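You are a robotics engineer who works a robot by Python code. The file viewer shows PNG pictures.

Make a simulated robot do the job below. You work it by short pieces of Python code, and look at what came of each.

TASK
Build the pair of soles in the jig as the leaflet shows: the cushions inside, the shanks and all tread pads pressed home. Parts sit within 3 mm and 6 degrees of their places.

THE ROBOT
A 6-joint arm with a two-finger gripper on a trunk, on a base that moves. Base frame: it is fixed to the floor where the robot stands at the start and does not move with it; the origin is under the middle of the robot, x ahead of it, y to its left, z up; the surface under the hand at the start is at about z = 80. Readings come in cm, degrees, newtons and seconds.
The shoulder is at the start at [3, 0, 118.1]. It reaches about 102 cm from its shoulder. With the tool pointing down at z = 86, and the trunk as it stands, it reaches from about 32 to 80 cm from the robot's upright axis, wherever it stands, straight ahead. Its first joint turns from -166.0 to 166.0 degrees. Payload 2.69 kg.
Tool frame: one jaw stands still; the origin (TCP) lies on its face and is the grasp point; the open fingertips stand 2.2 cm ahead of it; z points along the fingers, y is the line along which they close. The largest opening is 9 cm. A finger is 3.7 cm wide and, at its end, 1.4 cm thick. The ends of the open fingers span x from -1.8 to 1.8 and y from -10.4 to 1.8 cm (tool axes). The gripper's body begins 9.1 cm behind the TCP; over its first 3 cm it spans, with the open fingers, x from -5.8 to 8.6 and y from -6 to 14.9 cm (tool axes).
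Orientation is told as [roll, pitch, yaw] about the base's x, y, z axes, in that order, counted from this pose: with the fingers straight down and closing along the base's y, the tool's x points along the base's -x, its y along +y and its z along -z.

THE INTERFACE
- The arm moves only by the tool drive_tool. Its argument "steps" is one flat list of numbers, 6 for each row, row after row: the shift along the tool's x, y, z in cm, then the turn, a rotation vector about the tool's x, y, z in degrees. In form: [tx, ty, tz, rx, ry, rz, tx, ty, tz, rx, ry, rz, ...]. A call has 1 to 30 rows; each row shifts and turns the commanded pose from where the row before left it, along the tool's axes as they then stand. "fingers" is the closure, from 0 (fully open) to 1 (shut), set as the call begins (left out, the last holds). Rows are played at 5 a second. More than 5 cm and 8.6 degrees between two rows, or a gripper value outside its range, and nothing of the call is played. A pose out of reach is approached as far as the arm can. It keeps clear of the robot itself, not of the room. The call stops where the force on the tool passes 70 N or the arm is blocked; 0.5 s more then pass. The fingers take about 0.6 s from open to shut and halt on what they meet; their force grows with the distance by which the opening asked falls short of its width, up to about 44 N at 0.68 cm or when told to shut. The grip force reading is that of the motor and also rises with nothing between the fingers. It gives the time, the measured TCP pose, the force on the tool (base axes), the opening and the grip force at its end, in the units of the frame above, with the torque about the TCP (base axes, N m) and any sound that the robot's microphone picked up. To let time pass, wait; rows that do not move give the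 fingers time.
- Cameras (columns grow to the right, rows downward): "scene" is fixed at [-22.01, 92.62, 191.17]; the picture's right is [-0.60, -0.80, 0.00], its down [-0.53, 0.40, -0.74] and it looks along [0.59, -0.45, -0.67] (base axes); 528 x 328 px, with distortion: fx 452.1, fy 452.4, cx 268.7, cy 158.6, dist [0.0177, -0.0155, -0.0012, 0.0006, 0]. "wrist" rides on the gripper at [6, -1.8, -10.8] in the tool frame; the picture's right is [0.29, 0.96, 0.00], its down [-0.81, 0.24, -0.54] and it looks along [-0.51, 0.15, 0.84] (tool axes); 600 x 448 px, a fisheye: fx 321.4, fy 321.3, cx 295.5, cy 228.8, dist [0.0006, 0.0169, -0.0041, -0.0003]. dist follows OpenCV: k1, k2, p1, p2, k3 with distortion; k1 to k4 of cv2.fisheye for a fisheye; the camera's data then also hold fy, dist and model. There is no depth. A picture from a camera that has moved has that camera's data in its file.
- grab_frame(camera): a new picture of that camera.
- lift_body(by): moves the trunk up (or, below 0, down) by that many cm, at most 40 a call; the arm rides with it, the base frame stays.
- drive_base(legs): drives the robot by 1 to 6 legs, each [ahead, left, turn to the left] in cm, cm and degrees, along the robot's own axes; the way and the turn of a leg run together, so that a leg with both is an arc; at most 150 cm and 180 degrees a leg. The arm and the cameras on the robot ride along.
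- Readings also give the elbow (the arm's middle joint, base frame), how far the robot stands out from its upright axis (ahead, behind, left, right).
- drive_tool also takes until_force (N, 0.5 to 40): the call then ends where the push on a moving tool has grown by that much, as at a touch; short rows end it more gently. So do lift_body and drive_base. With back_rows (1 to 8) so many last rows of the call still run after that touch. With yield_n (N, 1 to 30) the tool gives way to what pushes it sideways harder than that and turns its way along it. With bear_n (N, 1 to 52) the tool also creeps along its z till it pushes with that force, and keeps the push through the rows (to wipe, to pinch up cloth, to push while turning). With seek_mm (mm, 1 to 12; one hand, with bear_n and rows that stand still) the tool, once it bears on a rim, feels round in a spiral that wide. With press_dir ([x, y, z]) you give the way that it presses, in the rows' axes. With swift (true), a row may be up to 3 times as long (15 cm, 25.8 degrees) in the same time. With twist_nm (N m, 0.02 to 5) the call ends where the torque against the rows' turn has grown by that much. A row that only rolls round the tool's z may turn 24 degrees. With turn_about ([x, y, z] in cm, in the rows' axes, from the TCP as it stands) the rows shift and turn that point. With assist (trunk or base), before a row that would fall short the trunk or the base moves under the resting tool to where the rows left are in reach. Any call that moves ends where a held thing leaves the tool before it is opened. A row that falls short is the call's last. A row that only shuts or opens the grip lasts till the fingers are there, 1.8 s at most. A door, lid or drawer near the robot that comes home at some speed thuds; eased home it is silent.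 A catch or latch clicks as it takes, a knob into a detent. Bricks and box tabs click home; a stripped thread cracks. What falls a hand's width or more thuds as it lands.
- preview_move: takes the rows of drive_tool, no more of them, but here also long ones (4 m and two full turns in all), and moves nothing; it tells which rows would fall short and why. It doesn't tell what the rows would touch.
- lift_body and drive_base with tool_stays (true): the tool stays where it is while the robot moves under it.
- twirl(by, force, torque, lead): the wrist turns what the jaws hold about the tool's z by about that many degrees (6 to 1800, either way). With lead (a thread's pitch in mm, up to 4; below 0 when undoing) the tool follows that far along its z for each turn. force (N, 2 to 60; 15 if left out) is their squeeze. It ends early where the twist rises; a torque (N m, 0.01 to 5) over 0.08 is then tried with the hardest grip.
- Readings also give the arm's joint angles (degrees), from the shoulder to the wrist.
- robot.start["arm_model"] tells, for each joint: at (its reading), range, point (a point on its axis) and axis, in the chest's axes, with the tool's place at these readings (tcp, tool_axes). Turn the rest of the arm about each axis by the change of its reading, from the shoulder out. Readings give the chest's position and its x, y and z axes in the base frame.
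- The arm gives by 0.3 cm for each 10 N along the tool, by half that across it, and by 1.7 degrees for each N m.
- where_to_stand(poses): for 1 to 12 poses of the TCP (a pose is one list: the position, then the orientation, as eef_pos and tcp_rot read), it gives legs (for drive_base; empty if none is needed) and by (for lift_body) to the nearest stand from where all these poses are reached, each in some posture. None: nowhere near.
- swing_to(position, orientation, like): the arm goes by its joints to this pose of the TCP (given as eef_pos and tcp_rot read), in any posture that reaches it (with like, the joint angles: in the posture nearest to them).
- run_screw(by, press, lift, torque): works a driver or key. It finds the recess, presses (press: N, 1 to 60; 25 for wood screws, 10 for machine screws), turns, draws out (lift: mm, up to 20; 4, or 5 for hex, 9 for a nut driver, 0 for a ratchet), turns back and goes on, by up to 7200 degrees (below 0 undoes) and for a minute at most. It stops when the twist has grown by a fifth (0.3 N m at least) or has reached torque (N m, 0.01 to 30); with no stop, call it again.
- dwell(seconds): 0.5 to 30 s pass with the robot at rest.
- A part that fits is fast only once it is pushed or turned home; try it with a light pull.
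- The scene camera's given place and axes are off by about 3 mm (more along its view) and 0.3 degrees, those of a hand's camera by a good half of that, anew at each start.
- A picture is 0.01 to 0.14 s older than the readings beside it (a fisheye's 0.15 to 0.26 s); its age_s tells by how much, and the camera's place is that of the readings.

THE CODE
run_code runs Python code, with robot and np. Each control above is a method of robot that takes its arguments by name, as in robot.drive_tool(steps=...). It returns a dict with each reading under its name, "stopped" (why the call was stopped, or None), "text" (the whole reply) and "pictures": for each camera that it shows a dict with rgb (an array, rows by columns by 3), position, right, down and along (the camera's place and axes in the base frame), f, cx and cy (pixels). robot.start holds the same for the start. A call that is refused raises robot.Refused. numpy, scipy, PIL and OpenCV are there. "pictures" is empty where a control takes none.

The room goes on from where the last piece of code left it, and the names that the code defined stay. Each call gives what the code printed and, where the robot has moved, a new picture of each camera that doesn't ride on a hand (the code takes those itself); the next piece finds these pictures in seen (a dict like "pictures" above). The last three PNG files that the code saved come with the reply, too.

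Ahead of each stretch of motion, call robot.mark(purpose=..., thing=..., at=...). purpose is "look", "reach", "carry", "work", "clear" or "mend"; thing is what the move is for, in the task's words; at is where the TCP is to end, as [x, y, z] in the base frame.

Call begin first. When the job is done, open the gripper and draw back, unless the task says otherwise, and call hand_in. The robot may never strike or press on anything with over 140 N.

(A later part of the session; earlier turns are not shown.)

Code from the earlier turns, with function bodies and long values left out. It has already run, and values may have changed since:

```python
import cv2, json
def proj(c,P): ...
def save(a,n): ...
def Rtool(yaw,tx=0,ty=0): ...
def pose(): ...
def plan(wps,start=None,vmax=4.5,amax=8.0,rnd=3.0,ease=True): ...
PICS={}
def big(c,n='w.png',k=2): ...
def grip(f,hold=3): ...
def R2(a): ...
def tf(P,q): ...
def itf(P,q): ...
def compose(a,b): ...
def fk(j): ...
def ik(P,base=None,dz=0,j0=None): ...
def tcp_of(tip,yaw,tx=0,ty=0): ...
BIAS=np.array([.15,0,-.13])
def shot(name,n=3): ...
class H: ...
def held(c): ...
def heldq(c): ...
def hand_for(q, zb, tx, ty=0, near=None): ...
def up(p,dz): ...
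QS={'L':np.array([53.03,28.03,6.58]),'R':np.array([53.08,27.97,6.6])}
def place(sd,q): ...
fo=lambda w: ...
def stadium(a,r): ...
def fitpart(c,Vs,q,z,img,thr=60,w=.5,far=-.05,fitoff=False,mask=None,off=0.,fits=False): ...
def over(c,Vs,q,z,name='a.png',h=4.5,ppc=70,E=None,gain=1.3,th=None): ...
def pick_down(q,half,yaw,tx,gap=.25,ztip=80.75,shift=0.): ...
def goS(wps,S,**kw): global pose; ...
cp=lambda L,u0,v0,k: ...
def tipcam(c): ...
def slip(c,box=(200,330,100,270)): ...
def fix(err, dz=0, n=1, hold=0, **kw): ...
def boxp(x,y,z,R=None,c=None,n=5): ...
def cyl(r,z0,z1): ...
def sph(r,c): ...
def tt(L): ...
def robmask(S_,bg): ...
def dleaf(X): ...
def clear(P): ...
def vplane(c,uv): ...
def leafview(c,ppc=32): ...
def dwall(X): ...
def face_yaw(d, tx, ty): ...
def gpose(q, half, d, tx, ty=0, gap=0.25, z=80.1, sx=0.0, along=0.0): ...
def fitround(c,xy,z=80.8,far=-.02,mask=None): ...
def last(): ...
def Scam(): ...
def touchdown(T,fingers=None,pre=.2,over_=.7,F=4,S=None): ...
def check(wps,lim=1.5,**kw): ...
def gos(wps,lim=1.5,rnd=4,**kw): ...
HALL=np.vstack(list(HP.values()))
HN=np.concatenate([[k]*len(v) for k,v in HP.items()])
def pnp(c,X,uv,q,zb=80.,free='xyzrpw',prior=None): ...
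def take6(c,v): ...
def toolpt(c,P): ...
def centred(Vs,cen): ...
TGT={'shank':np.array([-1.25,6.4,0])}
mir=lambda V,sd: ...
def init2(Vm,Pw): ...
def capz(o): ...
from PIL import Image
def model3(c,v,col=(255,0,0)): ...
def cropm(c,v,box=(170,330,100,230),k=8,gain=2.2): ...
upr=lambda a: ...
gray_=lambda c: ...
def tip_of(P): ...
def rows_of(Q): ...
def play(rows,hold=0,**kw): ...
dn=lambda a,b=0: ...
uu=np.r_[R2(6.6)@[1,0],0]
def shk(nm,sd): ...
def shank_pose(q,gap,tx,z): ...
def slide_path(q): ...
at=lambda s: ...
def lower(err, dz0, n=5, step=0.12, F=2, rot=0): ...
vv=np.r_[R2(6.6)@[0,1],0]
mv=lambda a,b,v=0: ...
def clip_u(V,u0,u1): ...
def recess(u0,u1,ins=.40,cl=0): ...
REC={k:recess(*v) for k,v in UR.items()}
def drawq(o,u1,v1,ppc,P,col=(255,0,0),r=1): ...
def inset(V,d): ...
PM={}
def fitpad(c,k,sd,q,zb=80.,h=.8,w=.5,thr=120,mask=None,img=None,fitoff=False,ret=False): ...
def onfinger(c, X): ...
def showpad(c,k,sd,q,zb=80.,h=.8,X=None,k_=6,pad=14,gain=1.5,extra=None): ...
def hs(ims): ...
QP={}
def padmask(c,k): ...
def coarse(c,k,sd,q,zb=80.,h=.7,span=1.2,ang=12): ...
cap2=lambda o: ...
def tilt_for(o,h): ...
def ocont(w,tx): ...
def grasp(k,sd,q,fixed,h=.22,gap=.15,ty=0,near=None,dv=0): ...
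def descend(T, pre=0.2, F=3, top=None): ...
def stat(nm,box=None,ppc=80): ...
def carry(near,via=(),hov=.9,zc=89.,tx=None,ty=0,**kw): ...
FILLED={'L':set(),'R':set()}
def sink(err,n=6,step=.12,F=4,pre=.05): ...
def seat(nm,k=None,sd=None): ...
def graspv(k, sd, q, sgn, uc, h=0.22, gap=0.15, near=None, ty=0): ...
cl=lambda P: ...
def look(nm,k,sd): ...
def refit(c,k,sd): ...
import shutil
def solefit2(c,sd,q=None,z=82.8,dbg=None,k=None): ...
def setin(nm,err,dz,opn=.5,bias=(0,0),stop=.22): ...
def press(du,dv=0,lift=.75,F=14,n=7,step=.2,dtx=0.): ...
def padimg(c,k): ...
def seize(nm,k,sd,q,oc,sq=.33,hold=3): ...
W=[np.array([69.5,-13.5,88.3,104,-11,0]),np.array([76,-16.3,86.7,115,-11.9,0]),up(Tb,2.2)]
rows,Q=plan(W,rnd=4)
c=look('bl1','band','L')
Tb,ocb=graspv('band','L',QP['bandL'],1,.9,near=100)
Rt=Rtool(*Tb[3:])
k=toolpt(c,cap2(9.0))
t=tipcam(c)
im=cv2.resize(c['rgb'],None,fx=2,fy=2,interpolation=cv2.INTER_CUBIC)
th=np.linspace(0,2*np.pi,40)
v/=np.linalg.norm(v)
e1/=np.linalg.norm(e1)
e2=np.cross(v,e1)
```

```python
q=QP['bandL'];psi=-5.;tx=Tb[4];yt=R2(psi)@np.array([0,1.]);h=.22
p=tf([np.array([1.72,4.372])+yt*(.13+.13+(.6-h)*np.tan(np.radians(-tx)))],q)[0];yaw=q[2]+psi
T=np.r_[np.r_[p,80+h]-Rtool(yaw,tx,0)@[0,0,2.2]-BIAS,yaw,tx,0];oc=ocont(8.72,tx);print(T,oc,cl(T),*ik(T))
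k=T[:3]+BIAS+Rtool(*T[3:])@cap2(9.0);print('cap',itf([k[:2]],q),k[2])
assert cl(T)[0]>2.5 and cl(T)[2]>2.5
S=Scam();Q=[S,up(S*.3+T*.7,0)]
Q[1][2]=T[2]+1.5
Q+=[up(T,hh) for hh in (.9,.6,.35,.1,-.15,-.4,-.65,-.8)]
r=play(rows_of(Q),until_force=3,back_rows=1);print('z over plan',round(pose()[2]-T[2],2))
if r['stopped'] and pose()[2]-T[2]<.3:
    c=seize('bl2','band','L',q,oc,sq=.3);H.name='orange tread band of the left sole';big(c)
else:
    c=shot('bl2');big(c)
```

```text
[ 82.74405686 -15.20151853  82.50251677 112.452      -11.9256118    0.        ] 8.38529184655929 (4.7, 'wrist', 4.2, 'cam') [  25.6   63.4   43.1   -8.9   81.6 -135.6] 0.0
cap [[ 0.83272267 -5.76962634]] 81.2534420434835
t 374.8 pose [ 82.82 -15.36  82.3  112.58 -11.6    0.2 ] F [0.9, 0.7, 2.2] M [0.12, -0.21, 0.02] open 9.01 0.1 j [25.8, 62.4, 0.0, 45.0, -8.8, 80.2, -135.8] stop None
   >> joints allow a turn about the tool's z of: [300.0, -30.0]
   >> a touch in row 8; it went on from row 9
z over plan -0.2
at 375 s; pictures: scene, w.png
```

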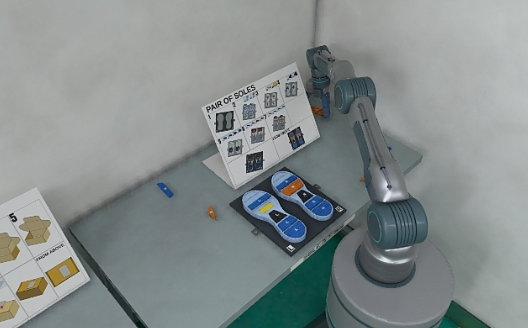

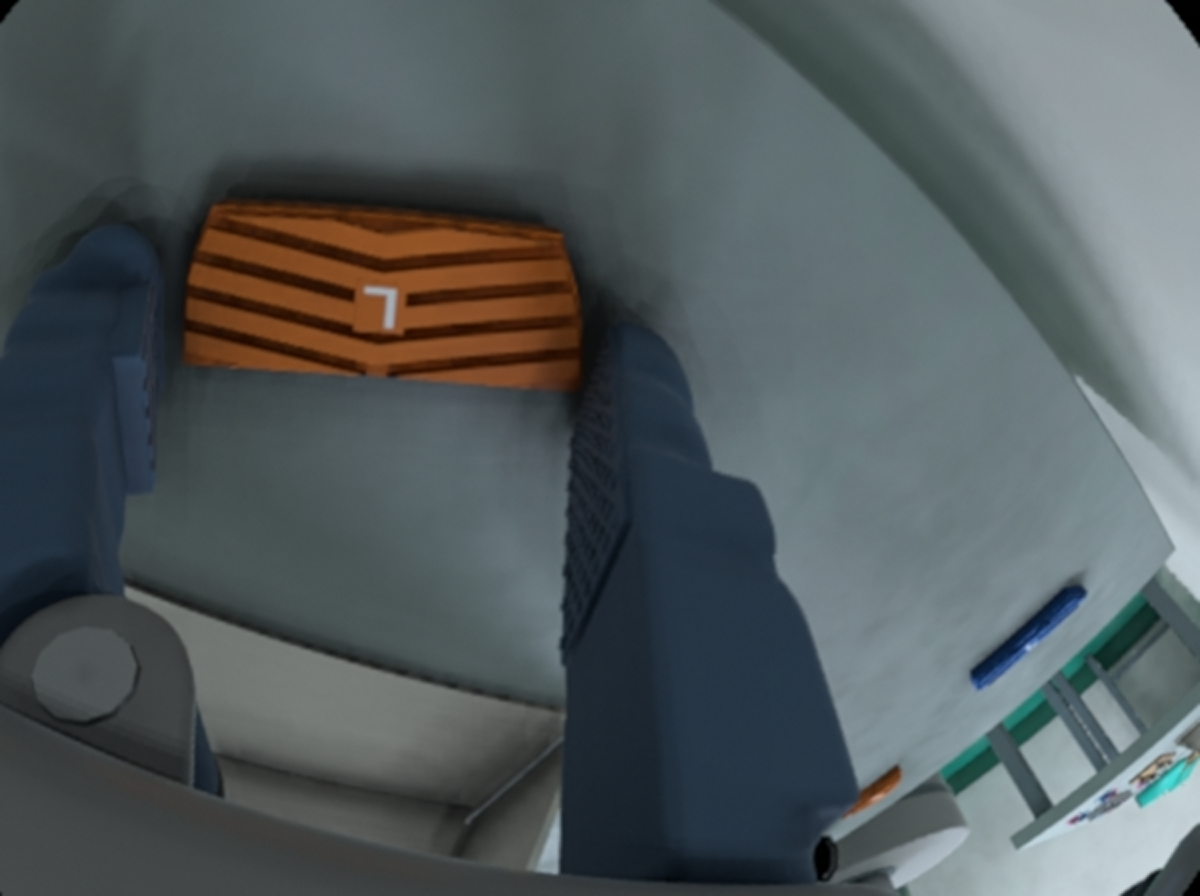

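```python
c=seize('bl3','band','L',q,oc,sq=.3);H.name='orange tread band of the left sole';big(c)
```

```text
t 375.8 pose [ 82.91 -15.31  82.4  112.78 -11.     0.2 ] F [0.5, 1.4, 5.2] M [0.27, -0.47, 0.09] open 8.36 17.5 j [25.8, 62.3, 0.0, 44.8, -8.5, 80.1, -136.1] stop None
   >> mean force: [1.44, 1.94, 4.67]
   >> joints allow a turn about the tool's z of: [300.0, -30.0]
table by capsule 80.09 tip 80.17 [ 87.428 -14.839 117.217  -0.038   1.   ] 0.019 247
at 376 s; pictures: scene, b.png, w.png
```

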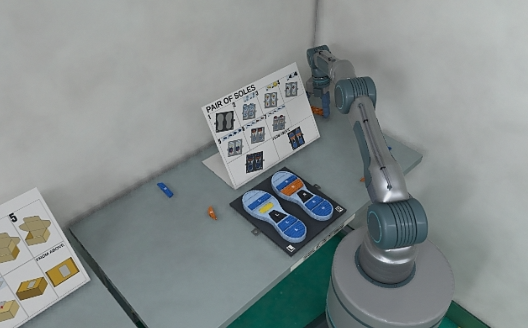

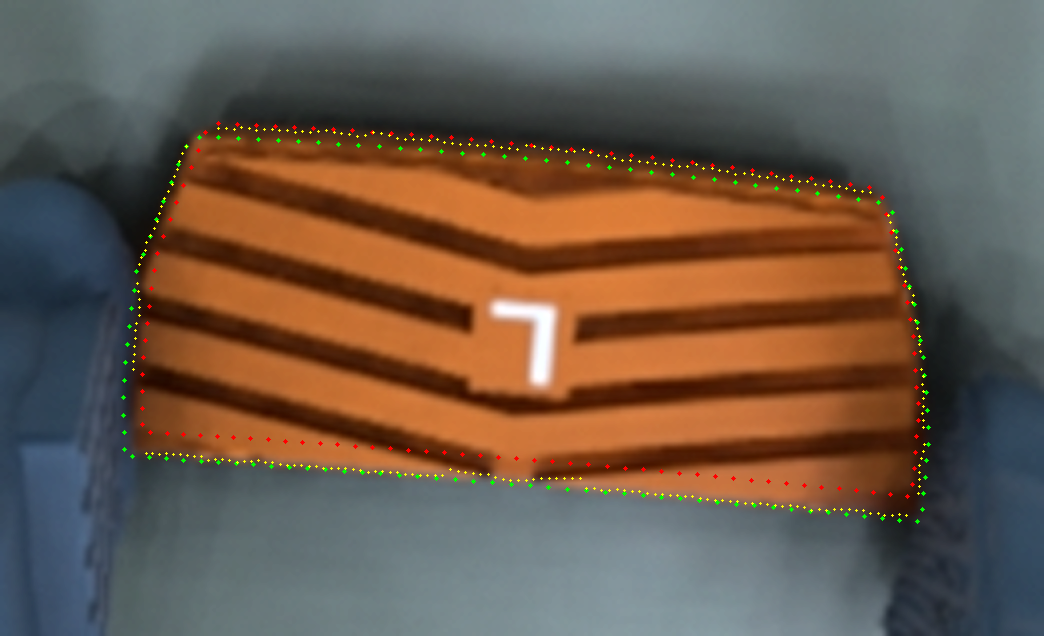

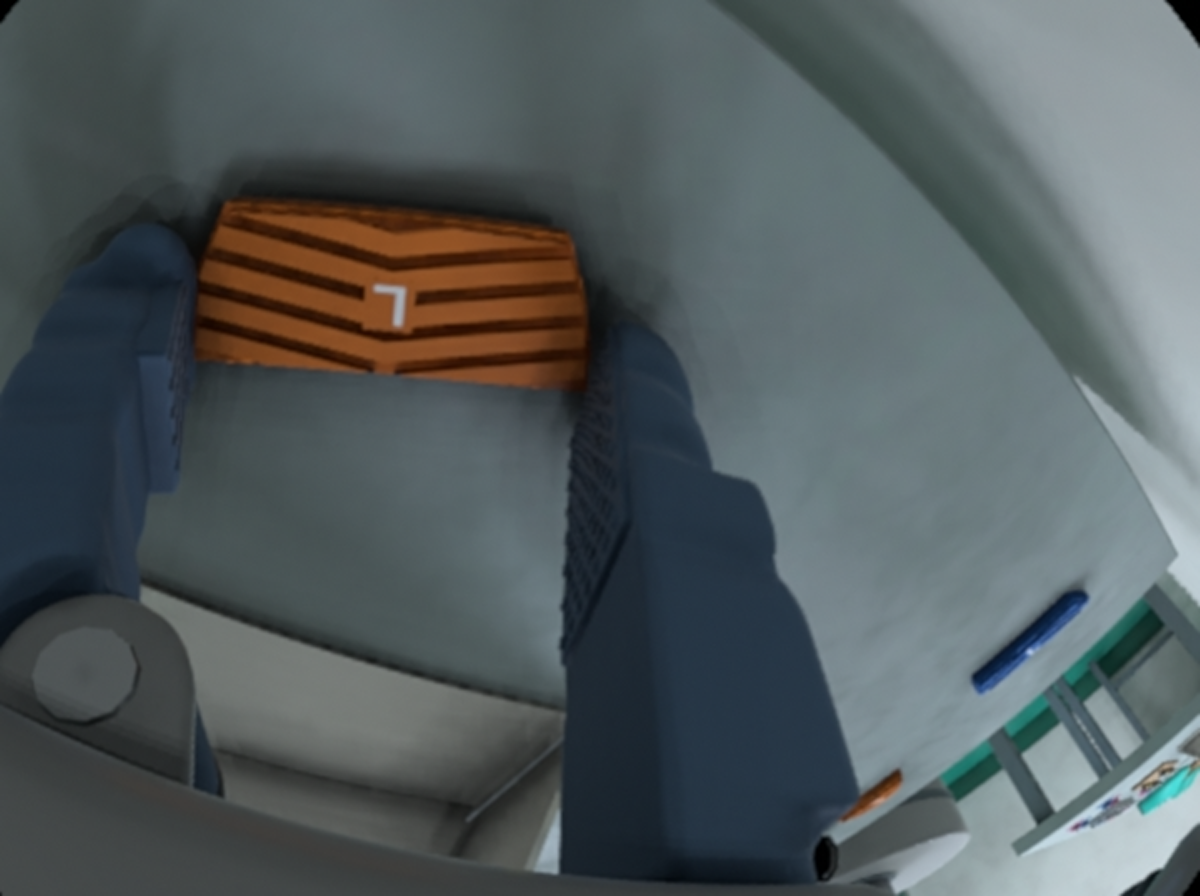

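```python
HALL0,HN0=HALL.copy(),HN.copy()
M_=HALL0[HN0=='mov']
HALL=np.vstack([HALL0,M_+[0,-4.8,0],M_+[0,-2.4,0]]);HN=np.r_[HN0,['movo']*(2*len(M_))]
P=pose();T=hand_for(compose(QS['L'],place('L',TGT['band'])),82.8,-11.7,0,near=0);print(T,cl(T))
W=[up(P,2.0),np.array([76,-16.,86.5,110,-11.7,0]),np.array([61,-13.,88.5,85,-11.7,0]),np.array([54.5,10,89.,40,-11.7,0]),np.r_[T[0]-.3,T[1]-3,89,T[3]+3,-11.7,0],up(T,1.3)]
rows,Q=plan(W,rnd=6,amax=8.3)
for q_ in Q: print(np.round(q_,1),cl(q_),*ik(q_))
```

```text
[ 56.5786164   38.5959948   85.22716706   2.42917844 -11.7          0.        ] (11.9, 'mov', 30.6, 'lamp')
[ 82.9 -15.3  82.4 112.8 -11.    0.2] (4.8, 'wrist', 4.1, 'cam') [  25.8   63.3   43.5   -8.4   80.5 -136.1] 0.0
[ 81.9 -15.4  84.4 112.4 -11.1   0.2] (5.2, 'box', 4.0, 'cam') [  26.2   60.3   46.3   -8.5   80.7 -136.1] 0.0
[ 77.9 -15.7  85.9 110.4 -11.5   0.1] (6.3, 'box', 4.1, 'cam') [  27.9   52.9   58.8   -8.8   76.1 -135.1] 0.0
[ 73.6 -15.4  86.8 105.6 -11.7   0. ] (6.9, 'motor', 4.6, 'cam') [  29.5   46.5   69.8   -8.6   72.1 -131.3] 0.0
[ 69.4 -14.7  87.4  99.  -11.7   0. ] (6.8, 'movo', 5.5, 'cam') [  31.2   40.8   79.6   -8.    68.8 -126.1] 0.0
[ 65.2 -13.7  87.9  91.8 -11.7   0. ] (7.0, 'movo', 6.3, 'cam') [  32.9   35.5   88.3   -7.2   66.  -120.6] 0.0
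[ 61.8 -11.6  88.4  83.8 -11.7   0. ] (7.2, 'movo', 8.1, 'cam') [  33.5   30.6   96.3   -5.8   63.6 -113.7] 0.0
[ 59.7  -8.3  88.6  75.8 -11.7   0. ] (7.1, 'movo', 11.2, 'cam') [  32.4   26.6  102.8   -4.    61.8 -105.4] 0.0
[ 58.5  -4.2  88.7  67.8 -11.7   0. ] (7.1, 'movo', 15.0, 'cam') [ 29.9  23.1 108.5  -1.7  60.  -96.2] 0.0
[ 57.4  -0.1  88.8  59.8 -11.7   0. ] (8.2, 'movo', 19.1, 'cam') [ 27.1  19.6 113.8   0.9  58.1 -86.8] 0.0
[ 56.2   4.   88.9  51.8 -11.7   0. ] (9.5, 'movo', 23.4, 'cam') [ 23.9  16.3 118.9   3.6  56.1 -77.4] 0.0
[ 55.3   8.2  88.9  43.9 -11.7   0. ] (10.8, 'movo', 27.4, 'movo') [ 19.9  13.2 123.4   6.4  54.1 -67.6] 0.0
[ 54.8  12.5  89.   36.9 -11.7   0. ] (11.6, 'movo', 31.1, 'movo') [ 15.   10.8 126.6   9.2  52.  -57.6] 0.0
[ 55.   16.9  89.   30.7 -11.7   0. ] (11.9, 'movo', 34.4, 'wrist') [  9.3   9.5 128.4  11.8  50.1 -47.6] 0.0
[ 55.3  21.2  89.   24.9 -11.7   0. ] (12.1, 'movo', 34.0, 'wrist') [  3.2   8.9 129.3  14.   48.1 -37.4] 0.0
[ 55.6  25.5  89.   19.  -11.7   0. ] (12.3, 'movo', 33.7, 'wrist') [ -3.1   8.8 129.5  15.7  45.9 -26.8] 0.0
[ 55.9  29.9  89.   13.2 -11.7   0. ] (12.6, 'movo', 33.4, 'wrist') [ -9.4   9.2 129.   17.   43.8 -15.7] 0.0
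[ 56.2  34.2  88.7   7.5 -11.7   0. ] (12.7, 'movo', 32.2, 'lamp') [-15.5  10.5 127.9  17.6  41.2  -4.7] 0.0
[ 56.5  37.4  87.5   3.6 -11.7   0. ] (12.4, 'movo', 31.0, 'lamp') [-20.   12.8 127.   18.2  38.2   2.7] 0.0
[ 56.6  38.6  86.5   2.4 -11.7   0. ] (12.2, 'movo', 30.6, 'lamp') [-21.5  14.3 126.7  18.7  36.4   4.8] 0.0
at 376 s; pictures: none, as the robot has not moved
```

```python
robot.mark(purpose='carry',thing=H.name,at=list(map(float,T[:3])))
check(W,rnd=6,amax=8.3)
r=play(rows[:2])
c2=shot('bl4');m0=H.ref['rgb'].astype(float)[95:200,105:290];m1=c2['rgb'].astype(float)[95:200,105:290]
om=lambda m:(m[...,0]-m[...,2]>35);iou=(om(m0)&om(m1)).sum()/(om(m0)|om(m1)).sum();print('iou',iou);big(c2)
if iou>.9 and r['grip_force']>8:
    play(rows[2:],hold=2);c,qs,zs,err,dz=stat('bl5');big(c)
```

```text
rows 19 leaf 4.8 wrist wall 4.0 cam ikerr 0 jmin [ -21.5    8.8   43.5   -8.8   36.4 -136.1] jmax [ 33.5  63.3 129.5  18.7  80.7   4.8]
t 376.7 pose [ 77.65 -15.44  85.52 110.08 -12.4    0.2 ] F [-0.6, 0.4, 0.4] M [-0.03, 0.05, -0.01] open 8.36 16.2 j [27.7, 52.4, 0.0, 60.1, -9.5, 75.8, -134.1] stop None
   >> joints allow a turn about the tool's z of: [300.0, -30.0]
iou 0.9794001207810508
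t 381.3 pose [ 56.92  38.93  86.43   2.01 -11.5    0.91] F [-0.3, -0.7, 0.3] M [0.07, 0.01, -0.01] open 8.36 16.1 j [-21.5, 14.9, 0.0, 125.7, 18.4, 37.7, 5.7] stop None
   >> mean force: [0.11, 0.08, -0.25]
   >> joints allow a turn about the tool's z of: [160.0, -180.0]
sole [53.019 27.617  6.506] 82.73 0.016 (330, 332, [0.3, -0.1]) | err [ 0.132  0.563 -0.054] bottom over rim 1.35 tilt [-0.7  0.4]
at 381 s; pictures: scene, w.png
```

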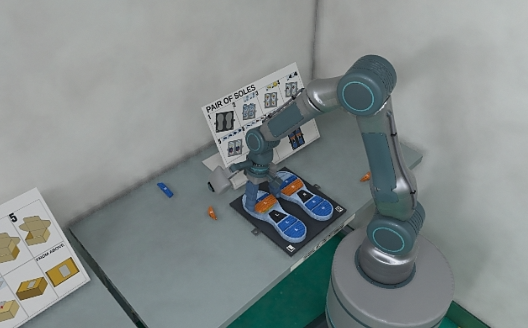

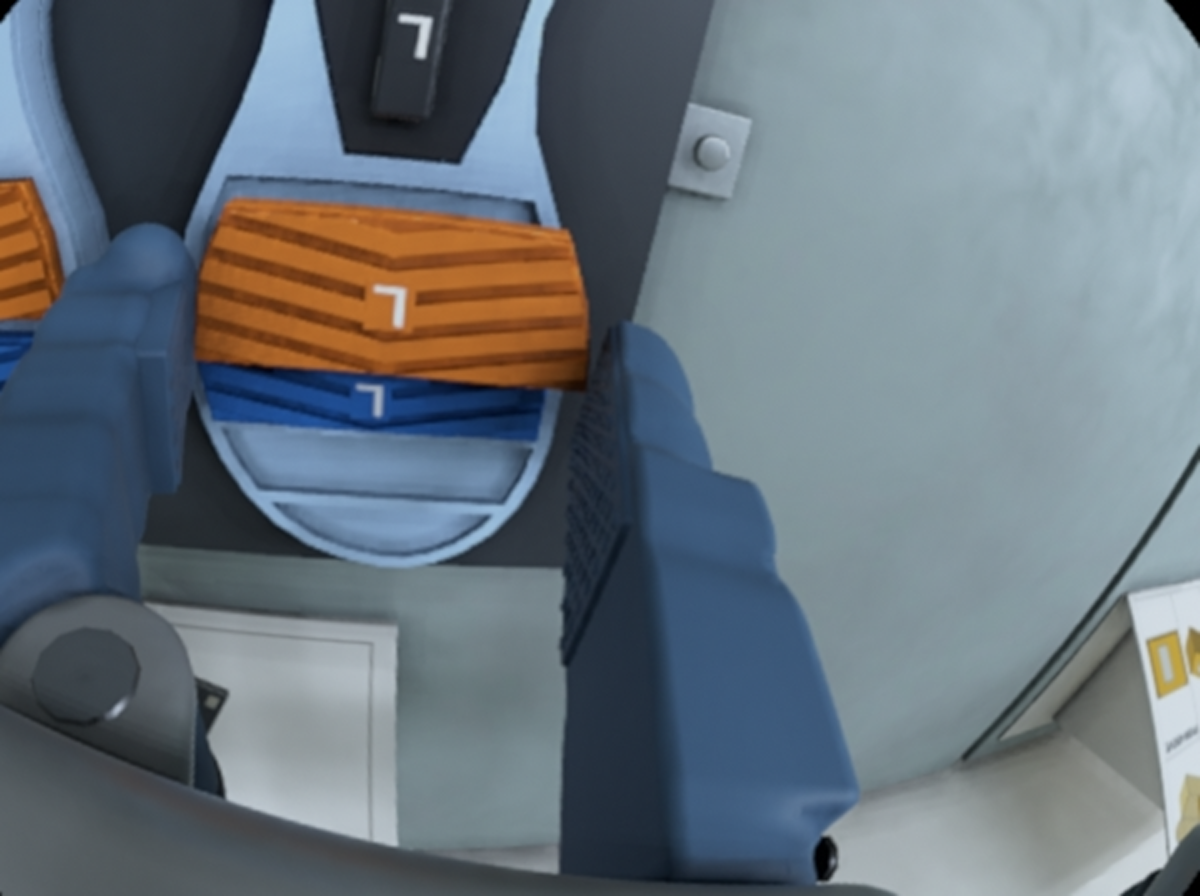

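View /tmp/a.png

```text
The path /tmp/a.png does not exist. Please provide a valid path.
```

```python
import os;print(os.getcwd())
a=np.array(Image.open('a.png'));print(a.shape);save(a[:,:a.shape[1]//2],'b.png')
t=tipcam(c);kk=toolpt(c,cap2(c['opening']));print('tip',itf([t[:2]],qs)[0]-err[:2],round(t[2]-zs-dz,2),'cap',itf([kk[:2]],qs)[0]-err[:2],round(kk[2]-zs-.98-dz,2))
print(np.round(PM['A']+TGT['A'][:2],2));print(np.round(PM['band']+TGT['band'][:2],2));print(np.round(REC['band'],2))
```

```text
/workdir/runs/start0
(680, 2096, 3)
tip [ 5.11573559 10.6605118 ] 0.09 cap [4.37501424 0.89165079] -0.05
[[ 5.68  1.77]
 [ 7.66  2.1 ]
 [ 7.66 10.52]
 [ 5.68 10.52]]
[[ 5.2   1.74]
 [ 5.2  10.49]
 [ 4.16 10.34]
 [ 3.32 10.1 ]
 [ 2.81  9.9 ]
 [ 1.76  9.41]
 [ 1.76  2.6 ]
 [ 3.16  2.02]
 [ 4.28  1.82]]
[[ 5.25  1.7 ]
 [ 5.25 10.54]
 [ 4.15 10.39]
 [ 3.31 10.14]
 [ 2.79  9.95]
 [ 1.71  9.44]
 [ 1.71  2.57]
 [ 3.15  1.97]
 [ 4.28  1.77]]
at 381 s; pictures: b.png
```

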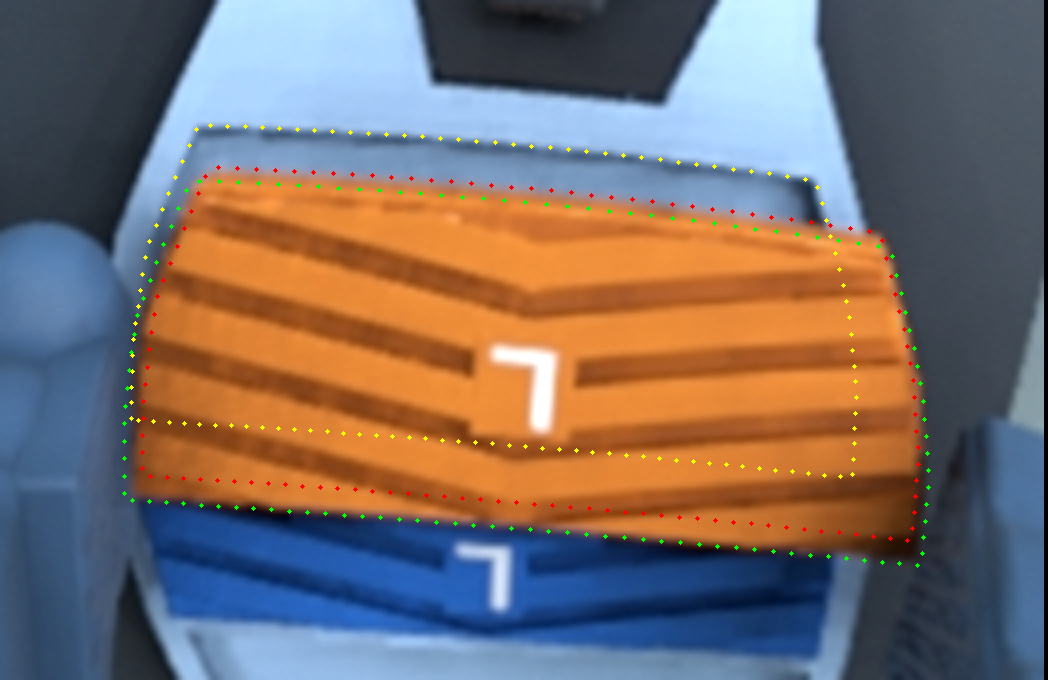

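```python
def hs(L,_hs=hs):
    a=_hs(L)
    return cv2.resize(a,None,fx=1600/a.shape[1],fy=1600/a.shape[1],interpolation=cv2.INTER_AREA) if a.shape[1]>1600 else a
robot.mark(purpose='carry',thing=H.name,at=list(map(float,T[:3])))
o=setin('bl6',err,dz,opn=.5,stop=.5,bias=(0,.03))
```

```text
t 382.1 pose [ 56.76  38.43  85.61   2.02 -11.5    0.81] F [1.4, 0.4, 1.4] M [0.03, -0.04, 0.0] open 8.36 16.5 j [-21.0, 15.5, 0.0, 126.6, 19.0, 36.3, 4.3] stop None
   >> mean force: [0.38, 0.19, 1.27]
   >> joints allow a turn about the tool's z of: [160.0, -170.0]
sole [52.968 27.745  6.433] 82.75 0.015 (327, 327, [0.4, -0.2]) | err [ 0.026 -0.068 -0.009] bottom over rim 0.46 tilt [-0.6  0.4]
t 383.6 pose [ 56.9   38.46  85.59   2.01 -11.4    0.91] F [-0.5, -0.2, 1.5] M [0.03, 0.0, 0.02] open 8.36 16.2 j [-21.1, 15.6, 0.0, 126.5, 18.9, 36.4, 4.6] stop None
   >> joints allow a turn about the tool's z of: [160.0, -170.0]
   >> a touch in row 3; it went on from row 9
sole [53.084 27.871  6.474] 82.77 0.015 (325, 325, [0.3, -0.3]) | err [ 0.02  -0.086 -0.046] bottom over rim 0.45 tilt [-0.7  0.3]
off at touch
at 384 s; pictures: scene, a.png, b.png
```

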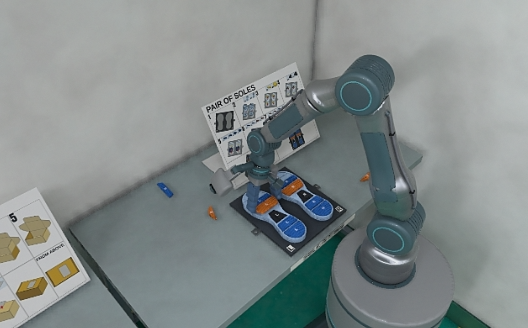

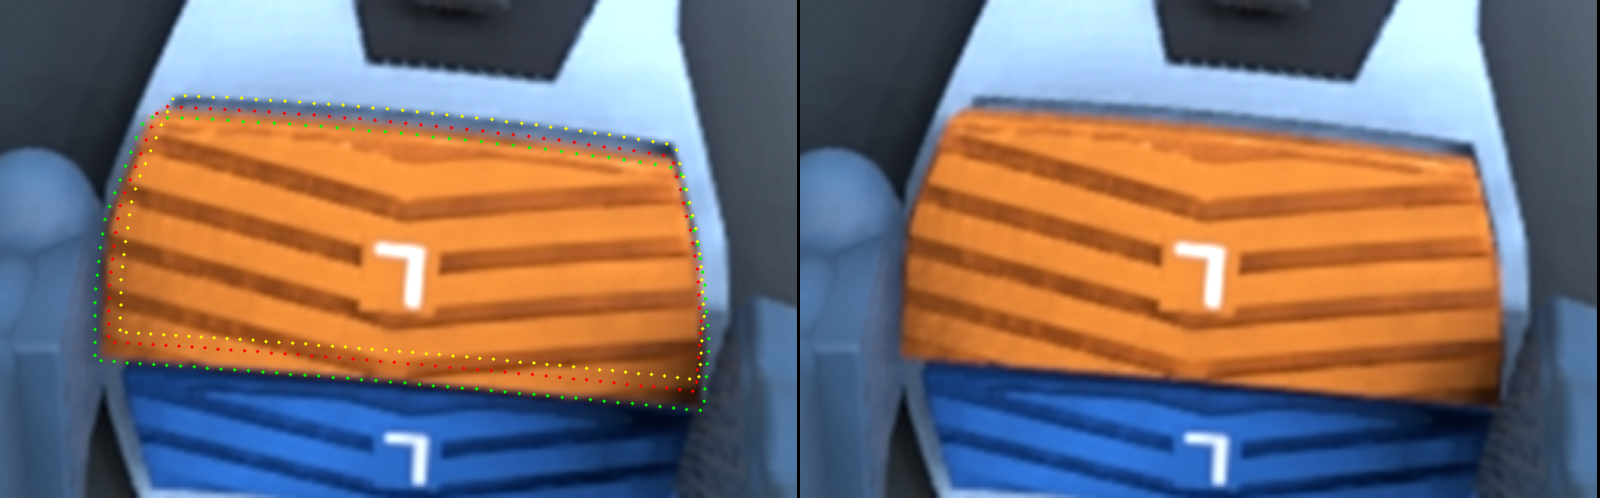

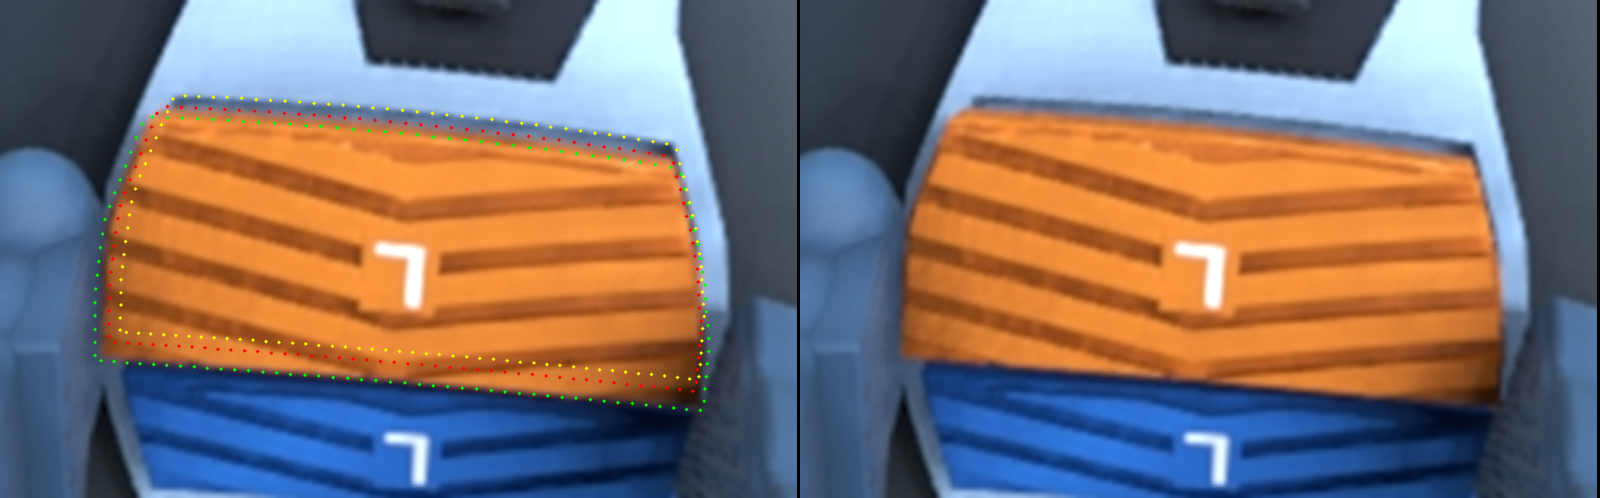

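```python
P=pose();T0=tip_of(P)
Q=[P,tcp_of(T0+vv*.11+[0,0,.12],P[3],P[4]-1.2,P[5]),tcp_of(T0+vv*.11+[0,0,.03],P[3],P[4]-2.3,P[5])]
print(vv);play(rows_of(Q),hold=2)
c,qs,zs,err,dz=stat('bl7')
t=tipcam(c);kk=toolpt(c,cap2(c['opening']));print('tip',itf([t[:2]],qs)[0],round(t[2]-zs,2),'cap',itf([kk[:2]],qs)[0],round(kk[2]-zs-.98,2))
```

```text
[-0.11493715  0.99337277  0.        ]
t 384.5 pose [ 56.95  38.5   85.61   2.11 -13.2    0.81] F [0.9, -0.4, 0.9] M [-0.13, -0.02, -0.03] open 8.36 16.2 j [-20.2, 15.5, 0.0, 126.9, 22.0, 36.0, 0.9] stop None
   >> mean force: [-0.04, -0.4, 1.51]
   >> joints allow a turn about the tool's z of: [170.0, -170.0]
sole [53.079 27.828  6.852] 82.83 0.015 (319, 319, [0.3, -0.3]) | err [ 0.094  0.02  -0.355] bottom over rim 0.35 tilt [-0.4  2. ]
tip [ 5.23340663 10.66656587] 0.58 cap [4.43572964 0.88239784] 0.16
at 385 s; pictures: scene, a.png
```

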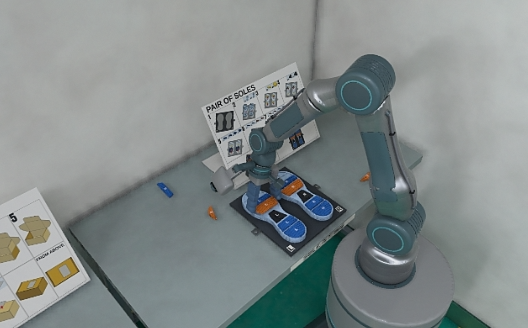

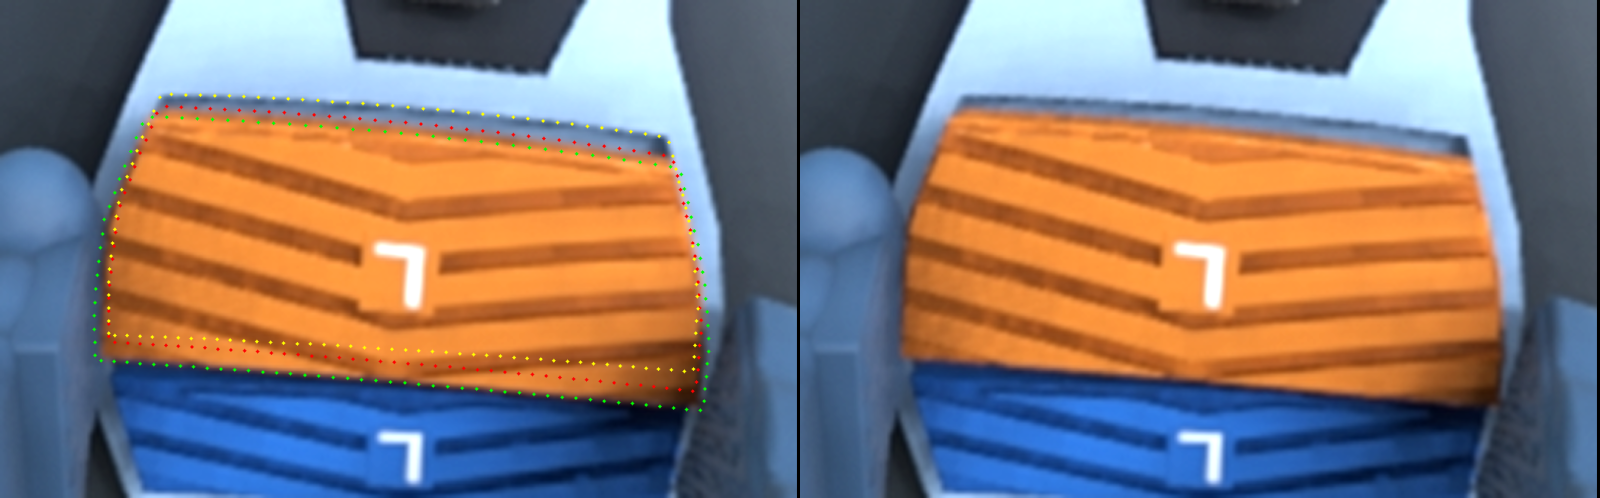

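```python
fix([.075,0,-.3],dz=0,n=1,hold=2)
c,qs,zs,err,dz=stat('bl8');shutil.copy('a.png','b.png')
if np.abs(err[:2]-[0,.02]).max()<.065:
    robot.mark(purpose='clear',thing=H.name,at=list(map(float,pose()[:3])))
    grip(fo(8.85),3);o=seat('bl9')
```

```text
t 385.6 pose [ 56.86  38.44  85.63   2.32 -13.5    0.71] F [1.1, 0.4, 3.0] M [-0.2, -0.05, 0.11] open 8.36 16.1 j [-20.0, 15.3, 0.0, 127.2, 22.5, 35.9, 0.1] stop None
   >> mean force: [1.29, 0.07, 2.35]
   >> joints allow a turn about the tool's z of: [170.0, -170.0]
sole [53.067 27.789  6.913] 82.83 0.015 (318, 318, [0.3, 0.1]) | err [ 0.04  -0.019 -0.114] bottom over rim 0.33 tilt [-0.3  2.4]
t 386.5 pose [ 56.64  38.52  85.58   2.28 -13.7    1.01] F [0.0, -0.8, 1.7] M [0.0, -0.02, 0.01] open 8.89 0.0 j [-19.9, 15.5, 0.0, 127.1, 23.0, 36.2, -0.3] stop None
   >> mean force: [0.18, -0.28, 2.36]
   >> joints allow a turn about the tool's z of: [170.0, -170.0]
sole [52.935 27.883  6.814] 82.77 0.015 (310, 310, [0.2, -0.2]) pad err (if seated) [ 0.03 -0.01 -0.56] 0.02 267
tip [ 5.08896882 10.65787401] 0.55 cap [4.30387966 0.26543946] 0.24
at 387 s; pictures: scene, b.png, a.png
```

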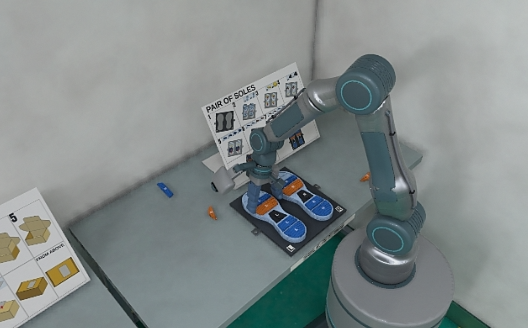

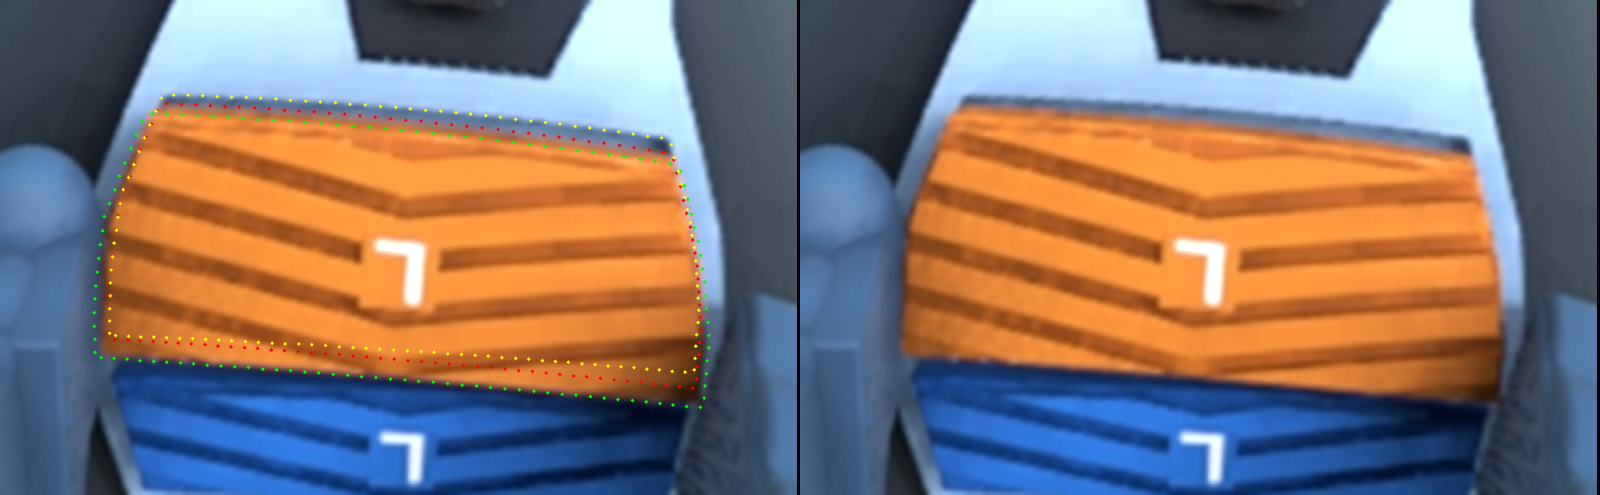

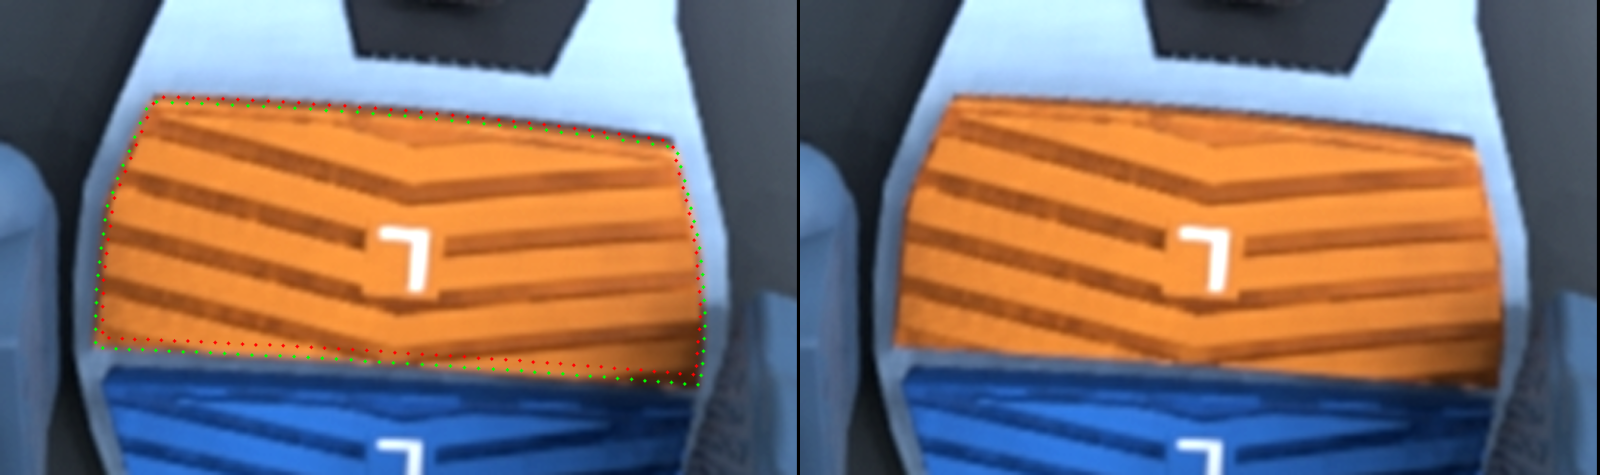

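```python
robot.mark(purpose='work',thing=H.name,at=list(map(float,pose()[:3]+uu*-1.65+vv*-4.7)))
r=press(-1.65,-4.7,lift=.75,dtx=6,n=7);print('snap' in r['text'])
if 'snap' in r['text']: FILLED['L'].add('band')
o=seat('bl10')
```

```text
t 390.6 pose [55.68 33.96 85.56  2.14 -7.6   0.9 ] F [1.2, 0.9, 2.5] M [0.03, -0.04, 0.02] open 8.89 0.0 j [-17.6, 12.9, 0.0, 130.0, 12.8, 36.4, 5.7] stop stopped in row 11: the force on the tool changed by as much as was asked; the commanded pose now lies on the row's line, as far along as the tool got
   >> joints allow a turn about the tool's z of: [160.0, -170.0]
   >> heard: snap
   >> stopped in row 11: the force on the tool changed by as much as was asked; the commanded pose now lies on the row's line, as far along as the tool got
True
sole [53.014 27.888  6.904] 82.73 0.021 (344, 379, [-0.1, -0.5]) pad err (if seated) [ 0.   -0.03 -0.19] 0.026 199
tip [3.50051659 5.98963192] 0.51 cap [ 2.70314133 -4.2685344 ] 1.3
at 391 s; pictures: scene, a.png
```

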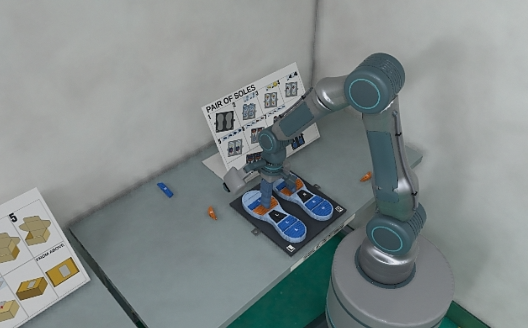

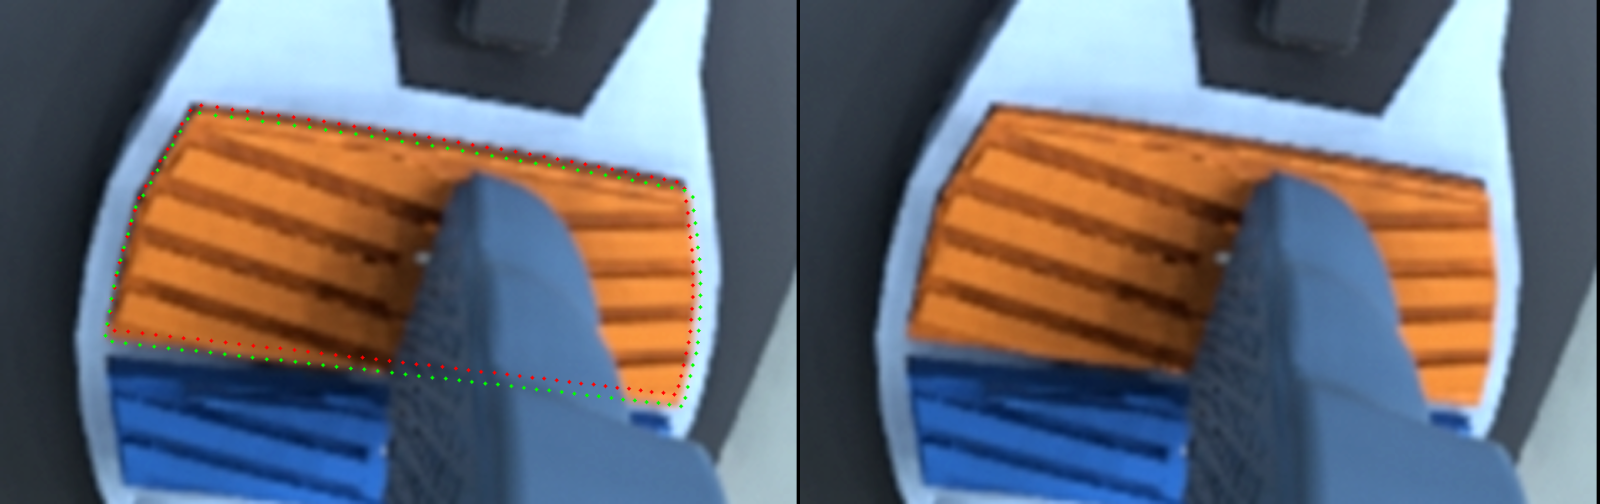

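```python
HALL,HN=HALL0,HN0
for o_ in (8.9,6,4,2.1):
    P=pose();Rt=Rtool(*P[3:]);print(o_,round((Rt@cap2(o_))[2]-.98-(Rt@[0,0,2.2])[2],2))
c0=PICS['bl0'];refit(c0,'B','L');refit(c0,'toe','L')
T,oc=grasp('B','L',QP['BL'],'rear',h=.36,gap=.17,near=90);print(T,oc,cl(T))
robot.mark(purpose='reach',thing='strip B of the left sole',at=list(map(float,T[:3])))
P=pose();W=[up(P,3.2),np.array([54,8,89.,50,-14,0]),np.r_[T[0]+.3,T[1]+4,87.5,T[3]-5,T[4],0],up(T,2.0)]
gos(W,fingers=fo(oc+.6),hold=2,amax=8.3,rnd=5)
c=look('BL1','B','L');big(c)
```

```text
8.9 0.78
6 -0.23
4 -0.31
2.1 0.02
B L [ 53.65 -17.23   1.06] 0.9 [ 53.577 -17.305   0.451  -0.029   1.   ] 0.029 191
toe L [ 47.41  -2.77 191.6 ] 0.98 [ 47.331  -2.762 190.466  -0.078   1.   ] 0.036 103
[ 52.82737681 -17.30971999  82.57531548  90.451      -18.58162153   0.        ] 1.5271331219806452 (17.6, 'motor', 3.9, 'cam')
rows 14 leaf 13.3 mov wall 3.9 cam ikerr 0 jmin [ -17.5    8.4  101.5  -14.    36.4 -123.1] jmax [ 41.7  32.5 130.1  13.3  63.2   5.5]
t 394.6 pose [ 52.79 -17.49  84.54  90.8  -18.6   -0.  ] F [0.0, 0.1, -0.4] M [-0.04, 0.02, 0.01] open 2.12 0.0 j [41.7, 32.0, 0.0, 102.0, -14.1, 60.7, -123.3] stop None
   >> mean force: [-0.03, 0.03, -0.07]
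   >> joints allow a turn about the tool's z of: [290.0, -50.0]
coarse [ 53.66 -17.22   0.45] 0.67 fit [ 53.674 -17.222   0.489  -0.035   1.   ] 0.016 162
at 395 s; pictures: scene, a.png, w.png
```

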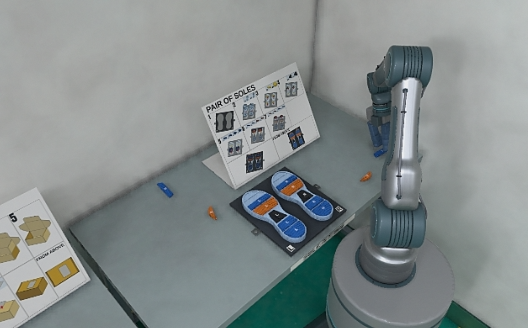

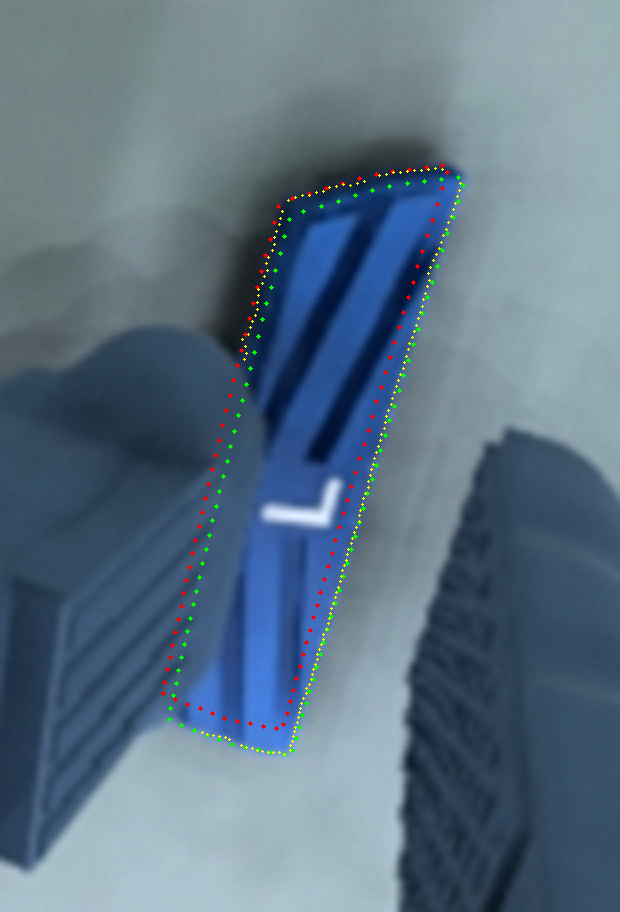

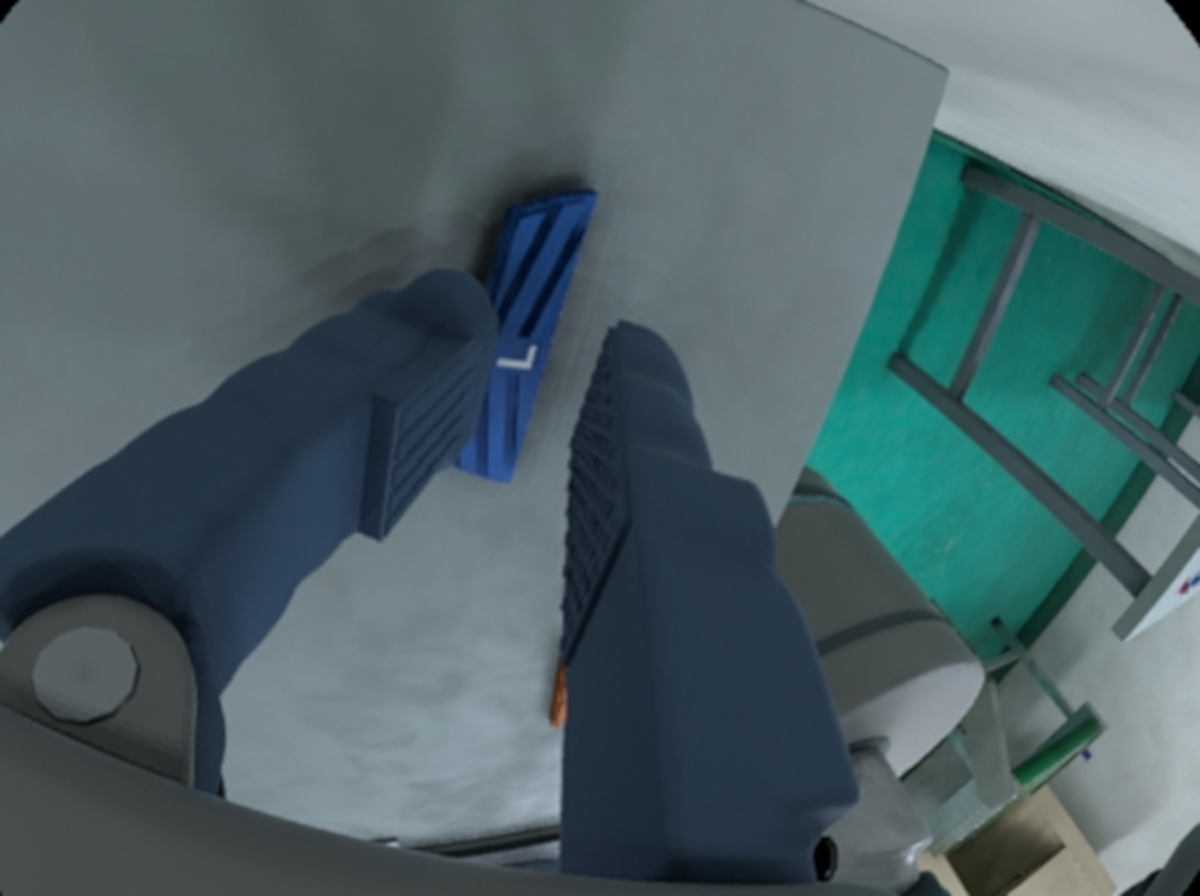

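```python
T,oc=grasp('B','L',QP['BL'],'rear',h=.36,gap=.17,near=90);print(T,oc,cl(T))
r=descend(T,pre=.28)
if 'touch' in r['text'] and pose()[2]-T[2]<.3:
    c=seize('BL2','B','L',QP['BL'],oc,sq=.15);H.name='strip B of the left sole'
else: c=shot('BL2');big(c)
```

```text
[ 52.92438008 -17.22711768  82.57531548  90.489      -18.58162153   0.        ] 1.5271331219806452 (17.5, 'motor', 4.0, 'cam')
t 397.3 pose [ 53.08 -17.26  82.34  90.28 -18.4    0.1 ] F [0.9, -0.5, 8.4] M [-0.04, -0.19, 0.02] open 2.02 0.0 j [41.4, 33.8, 0.0, 102.7, -14.1, 58.2, -122.1] stop None
   >> joints allow a turn about the tool's z of: [290.0, -50.0]
   >> a touch in row 7; it went on from row 8
z over plan -0.24
t 398.2 pose [ 53.12 -17.32  82.33  90.28 -18.4    0.1 ] F [1.1, -0.7, 3.6] M [-0.05, -0.02, 0.0] open 1.53 10.5 j [41.4, 33.8, 0.0, 102.8, -14.1, 58.1, -122.1] stop None
   >> mean force: [0.69, 0.3, 4.9]
   >> joints allow a turn about the tool's z of: [290.0, -50.0]
table by capsule 79.97 tip 80.15 [ 53.758 -17.413  -0.01   -0.022   1.   ] 0.022 144
at 398 s; pictures: scene, b.png
```

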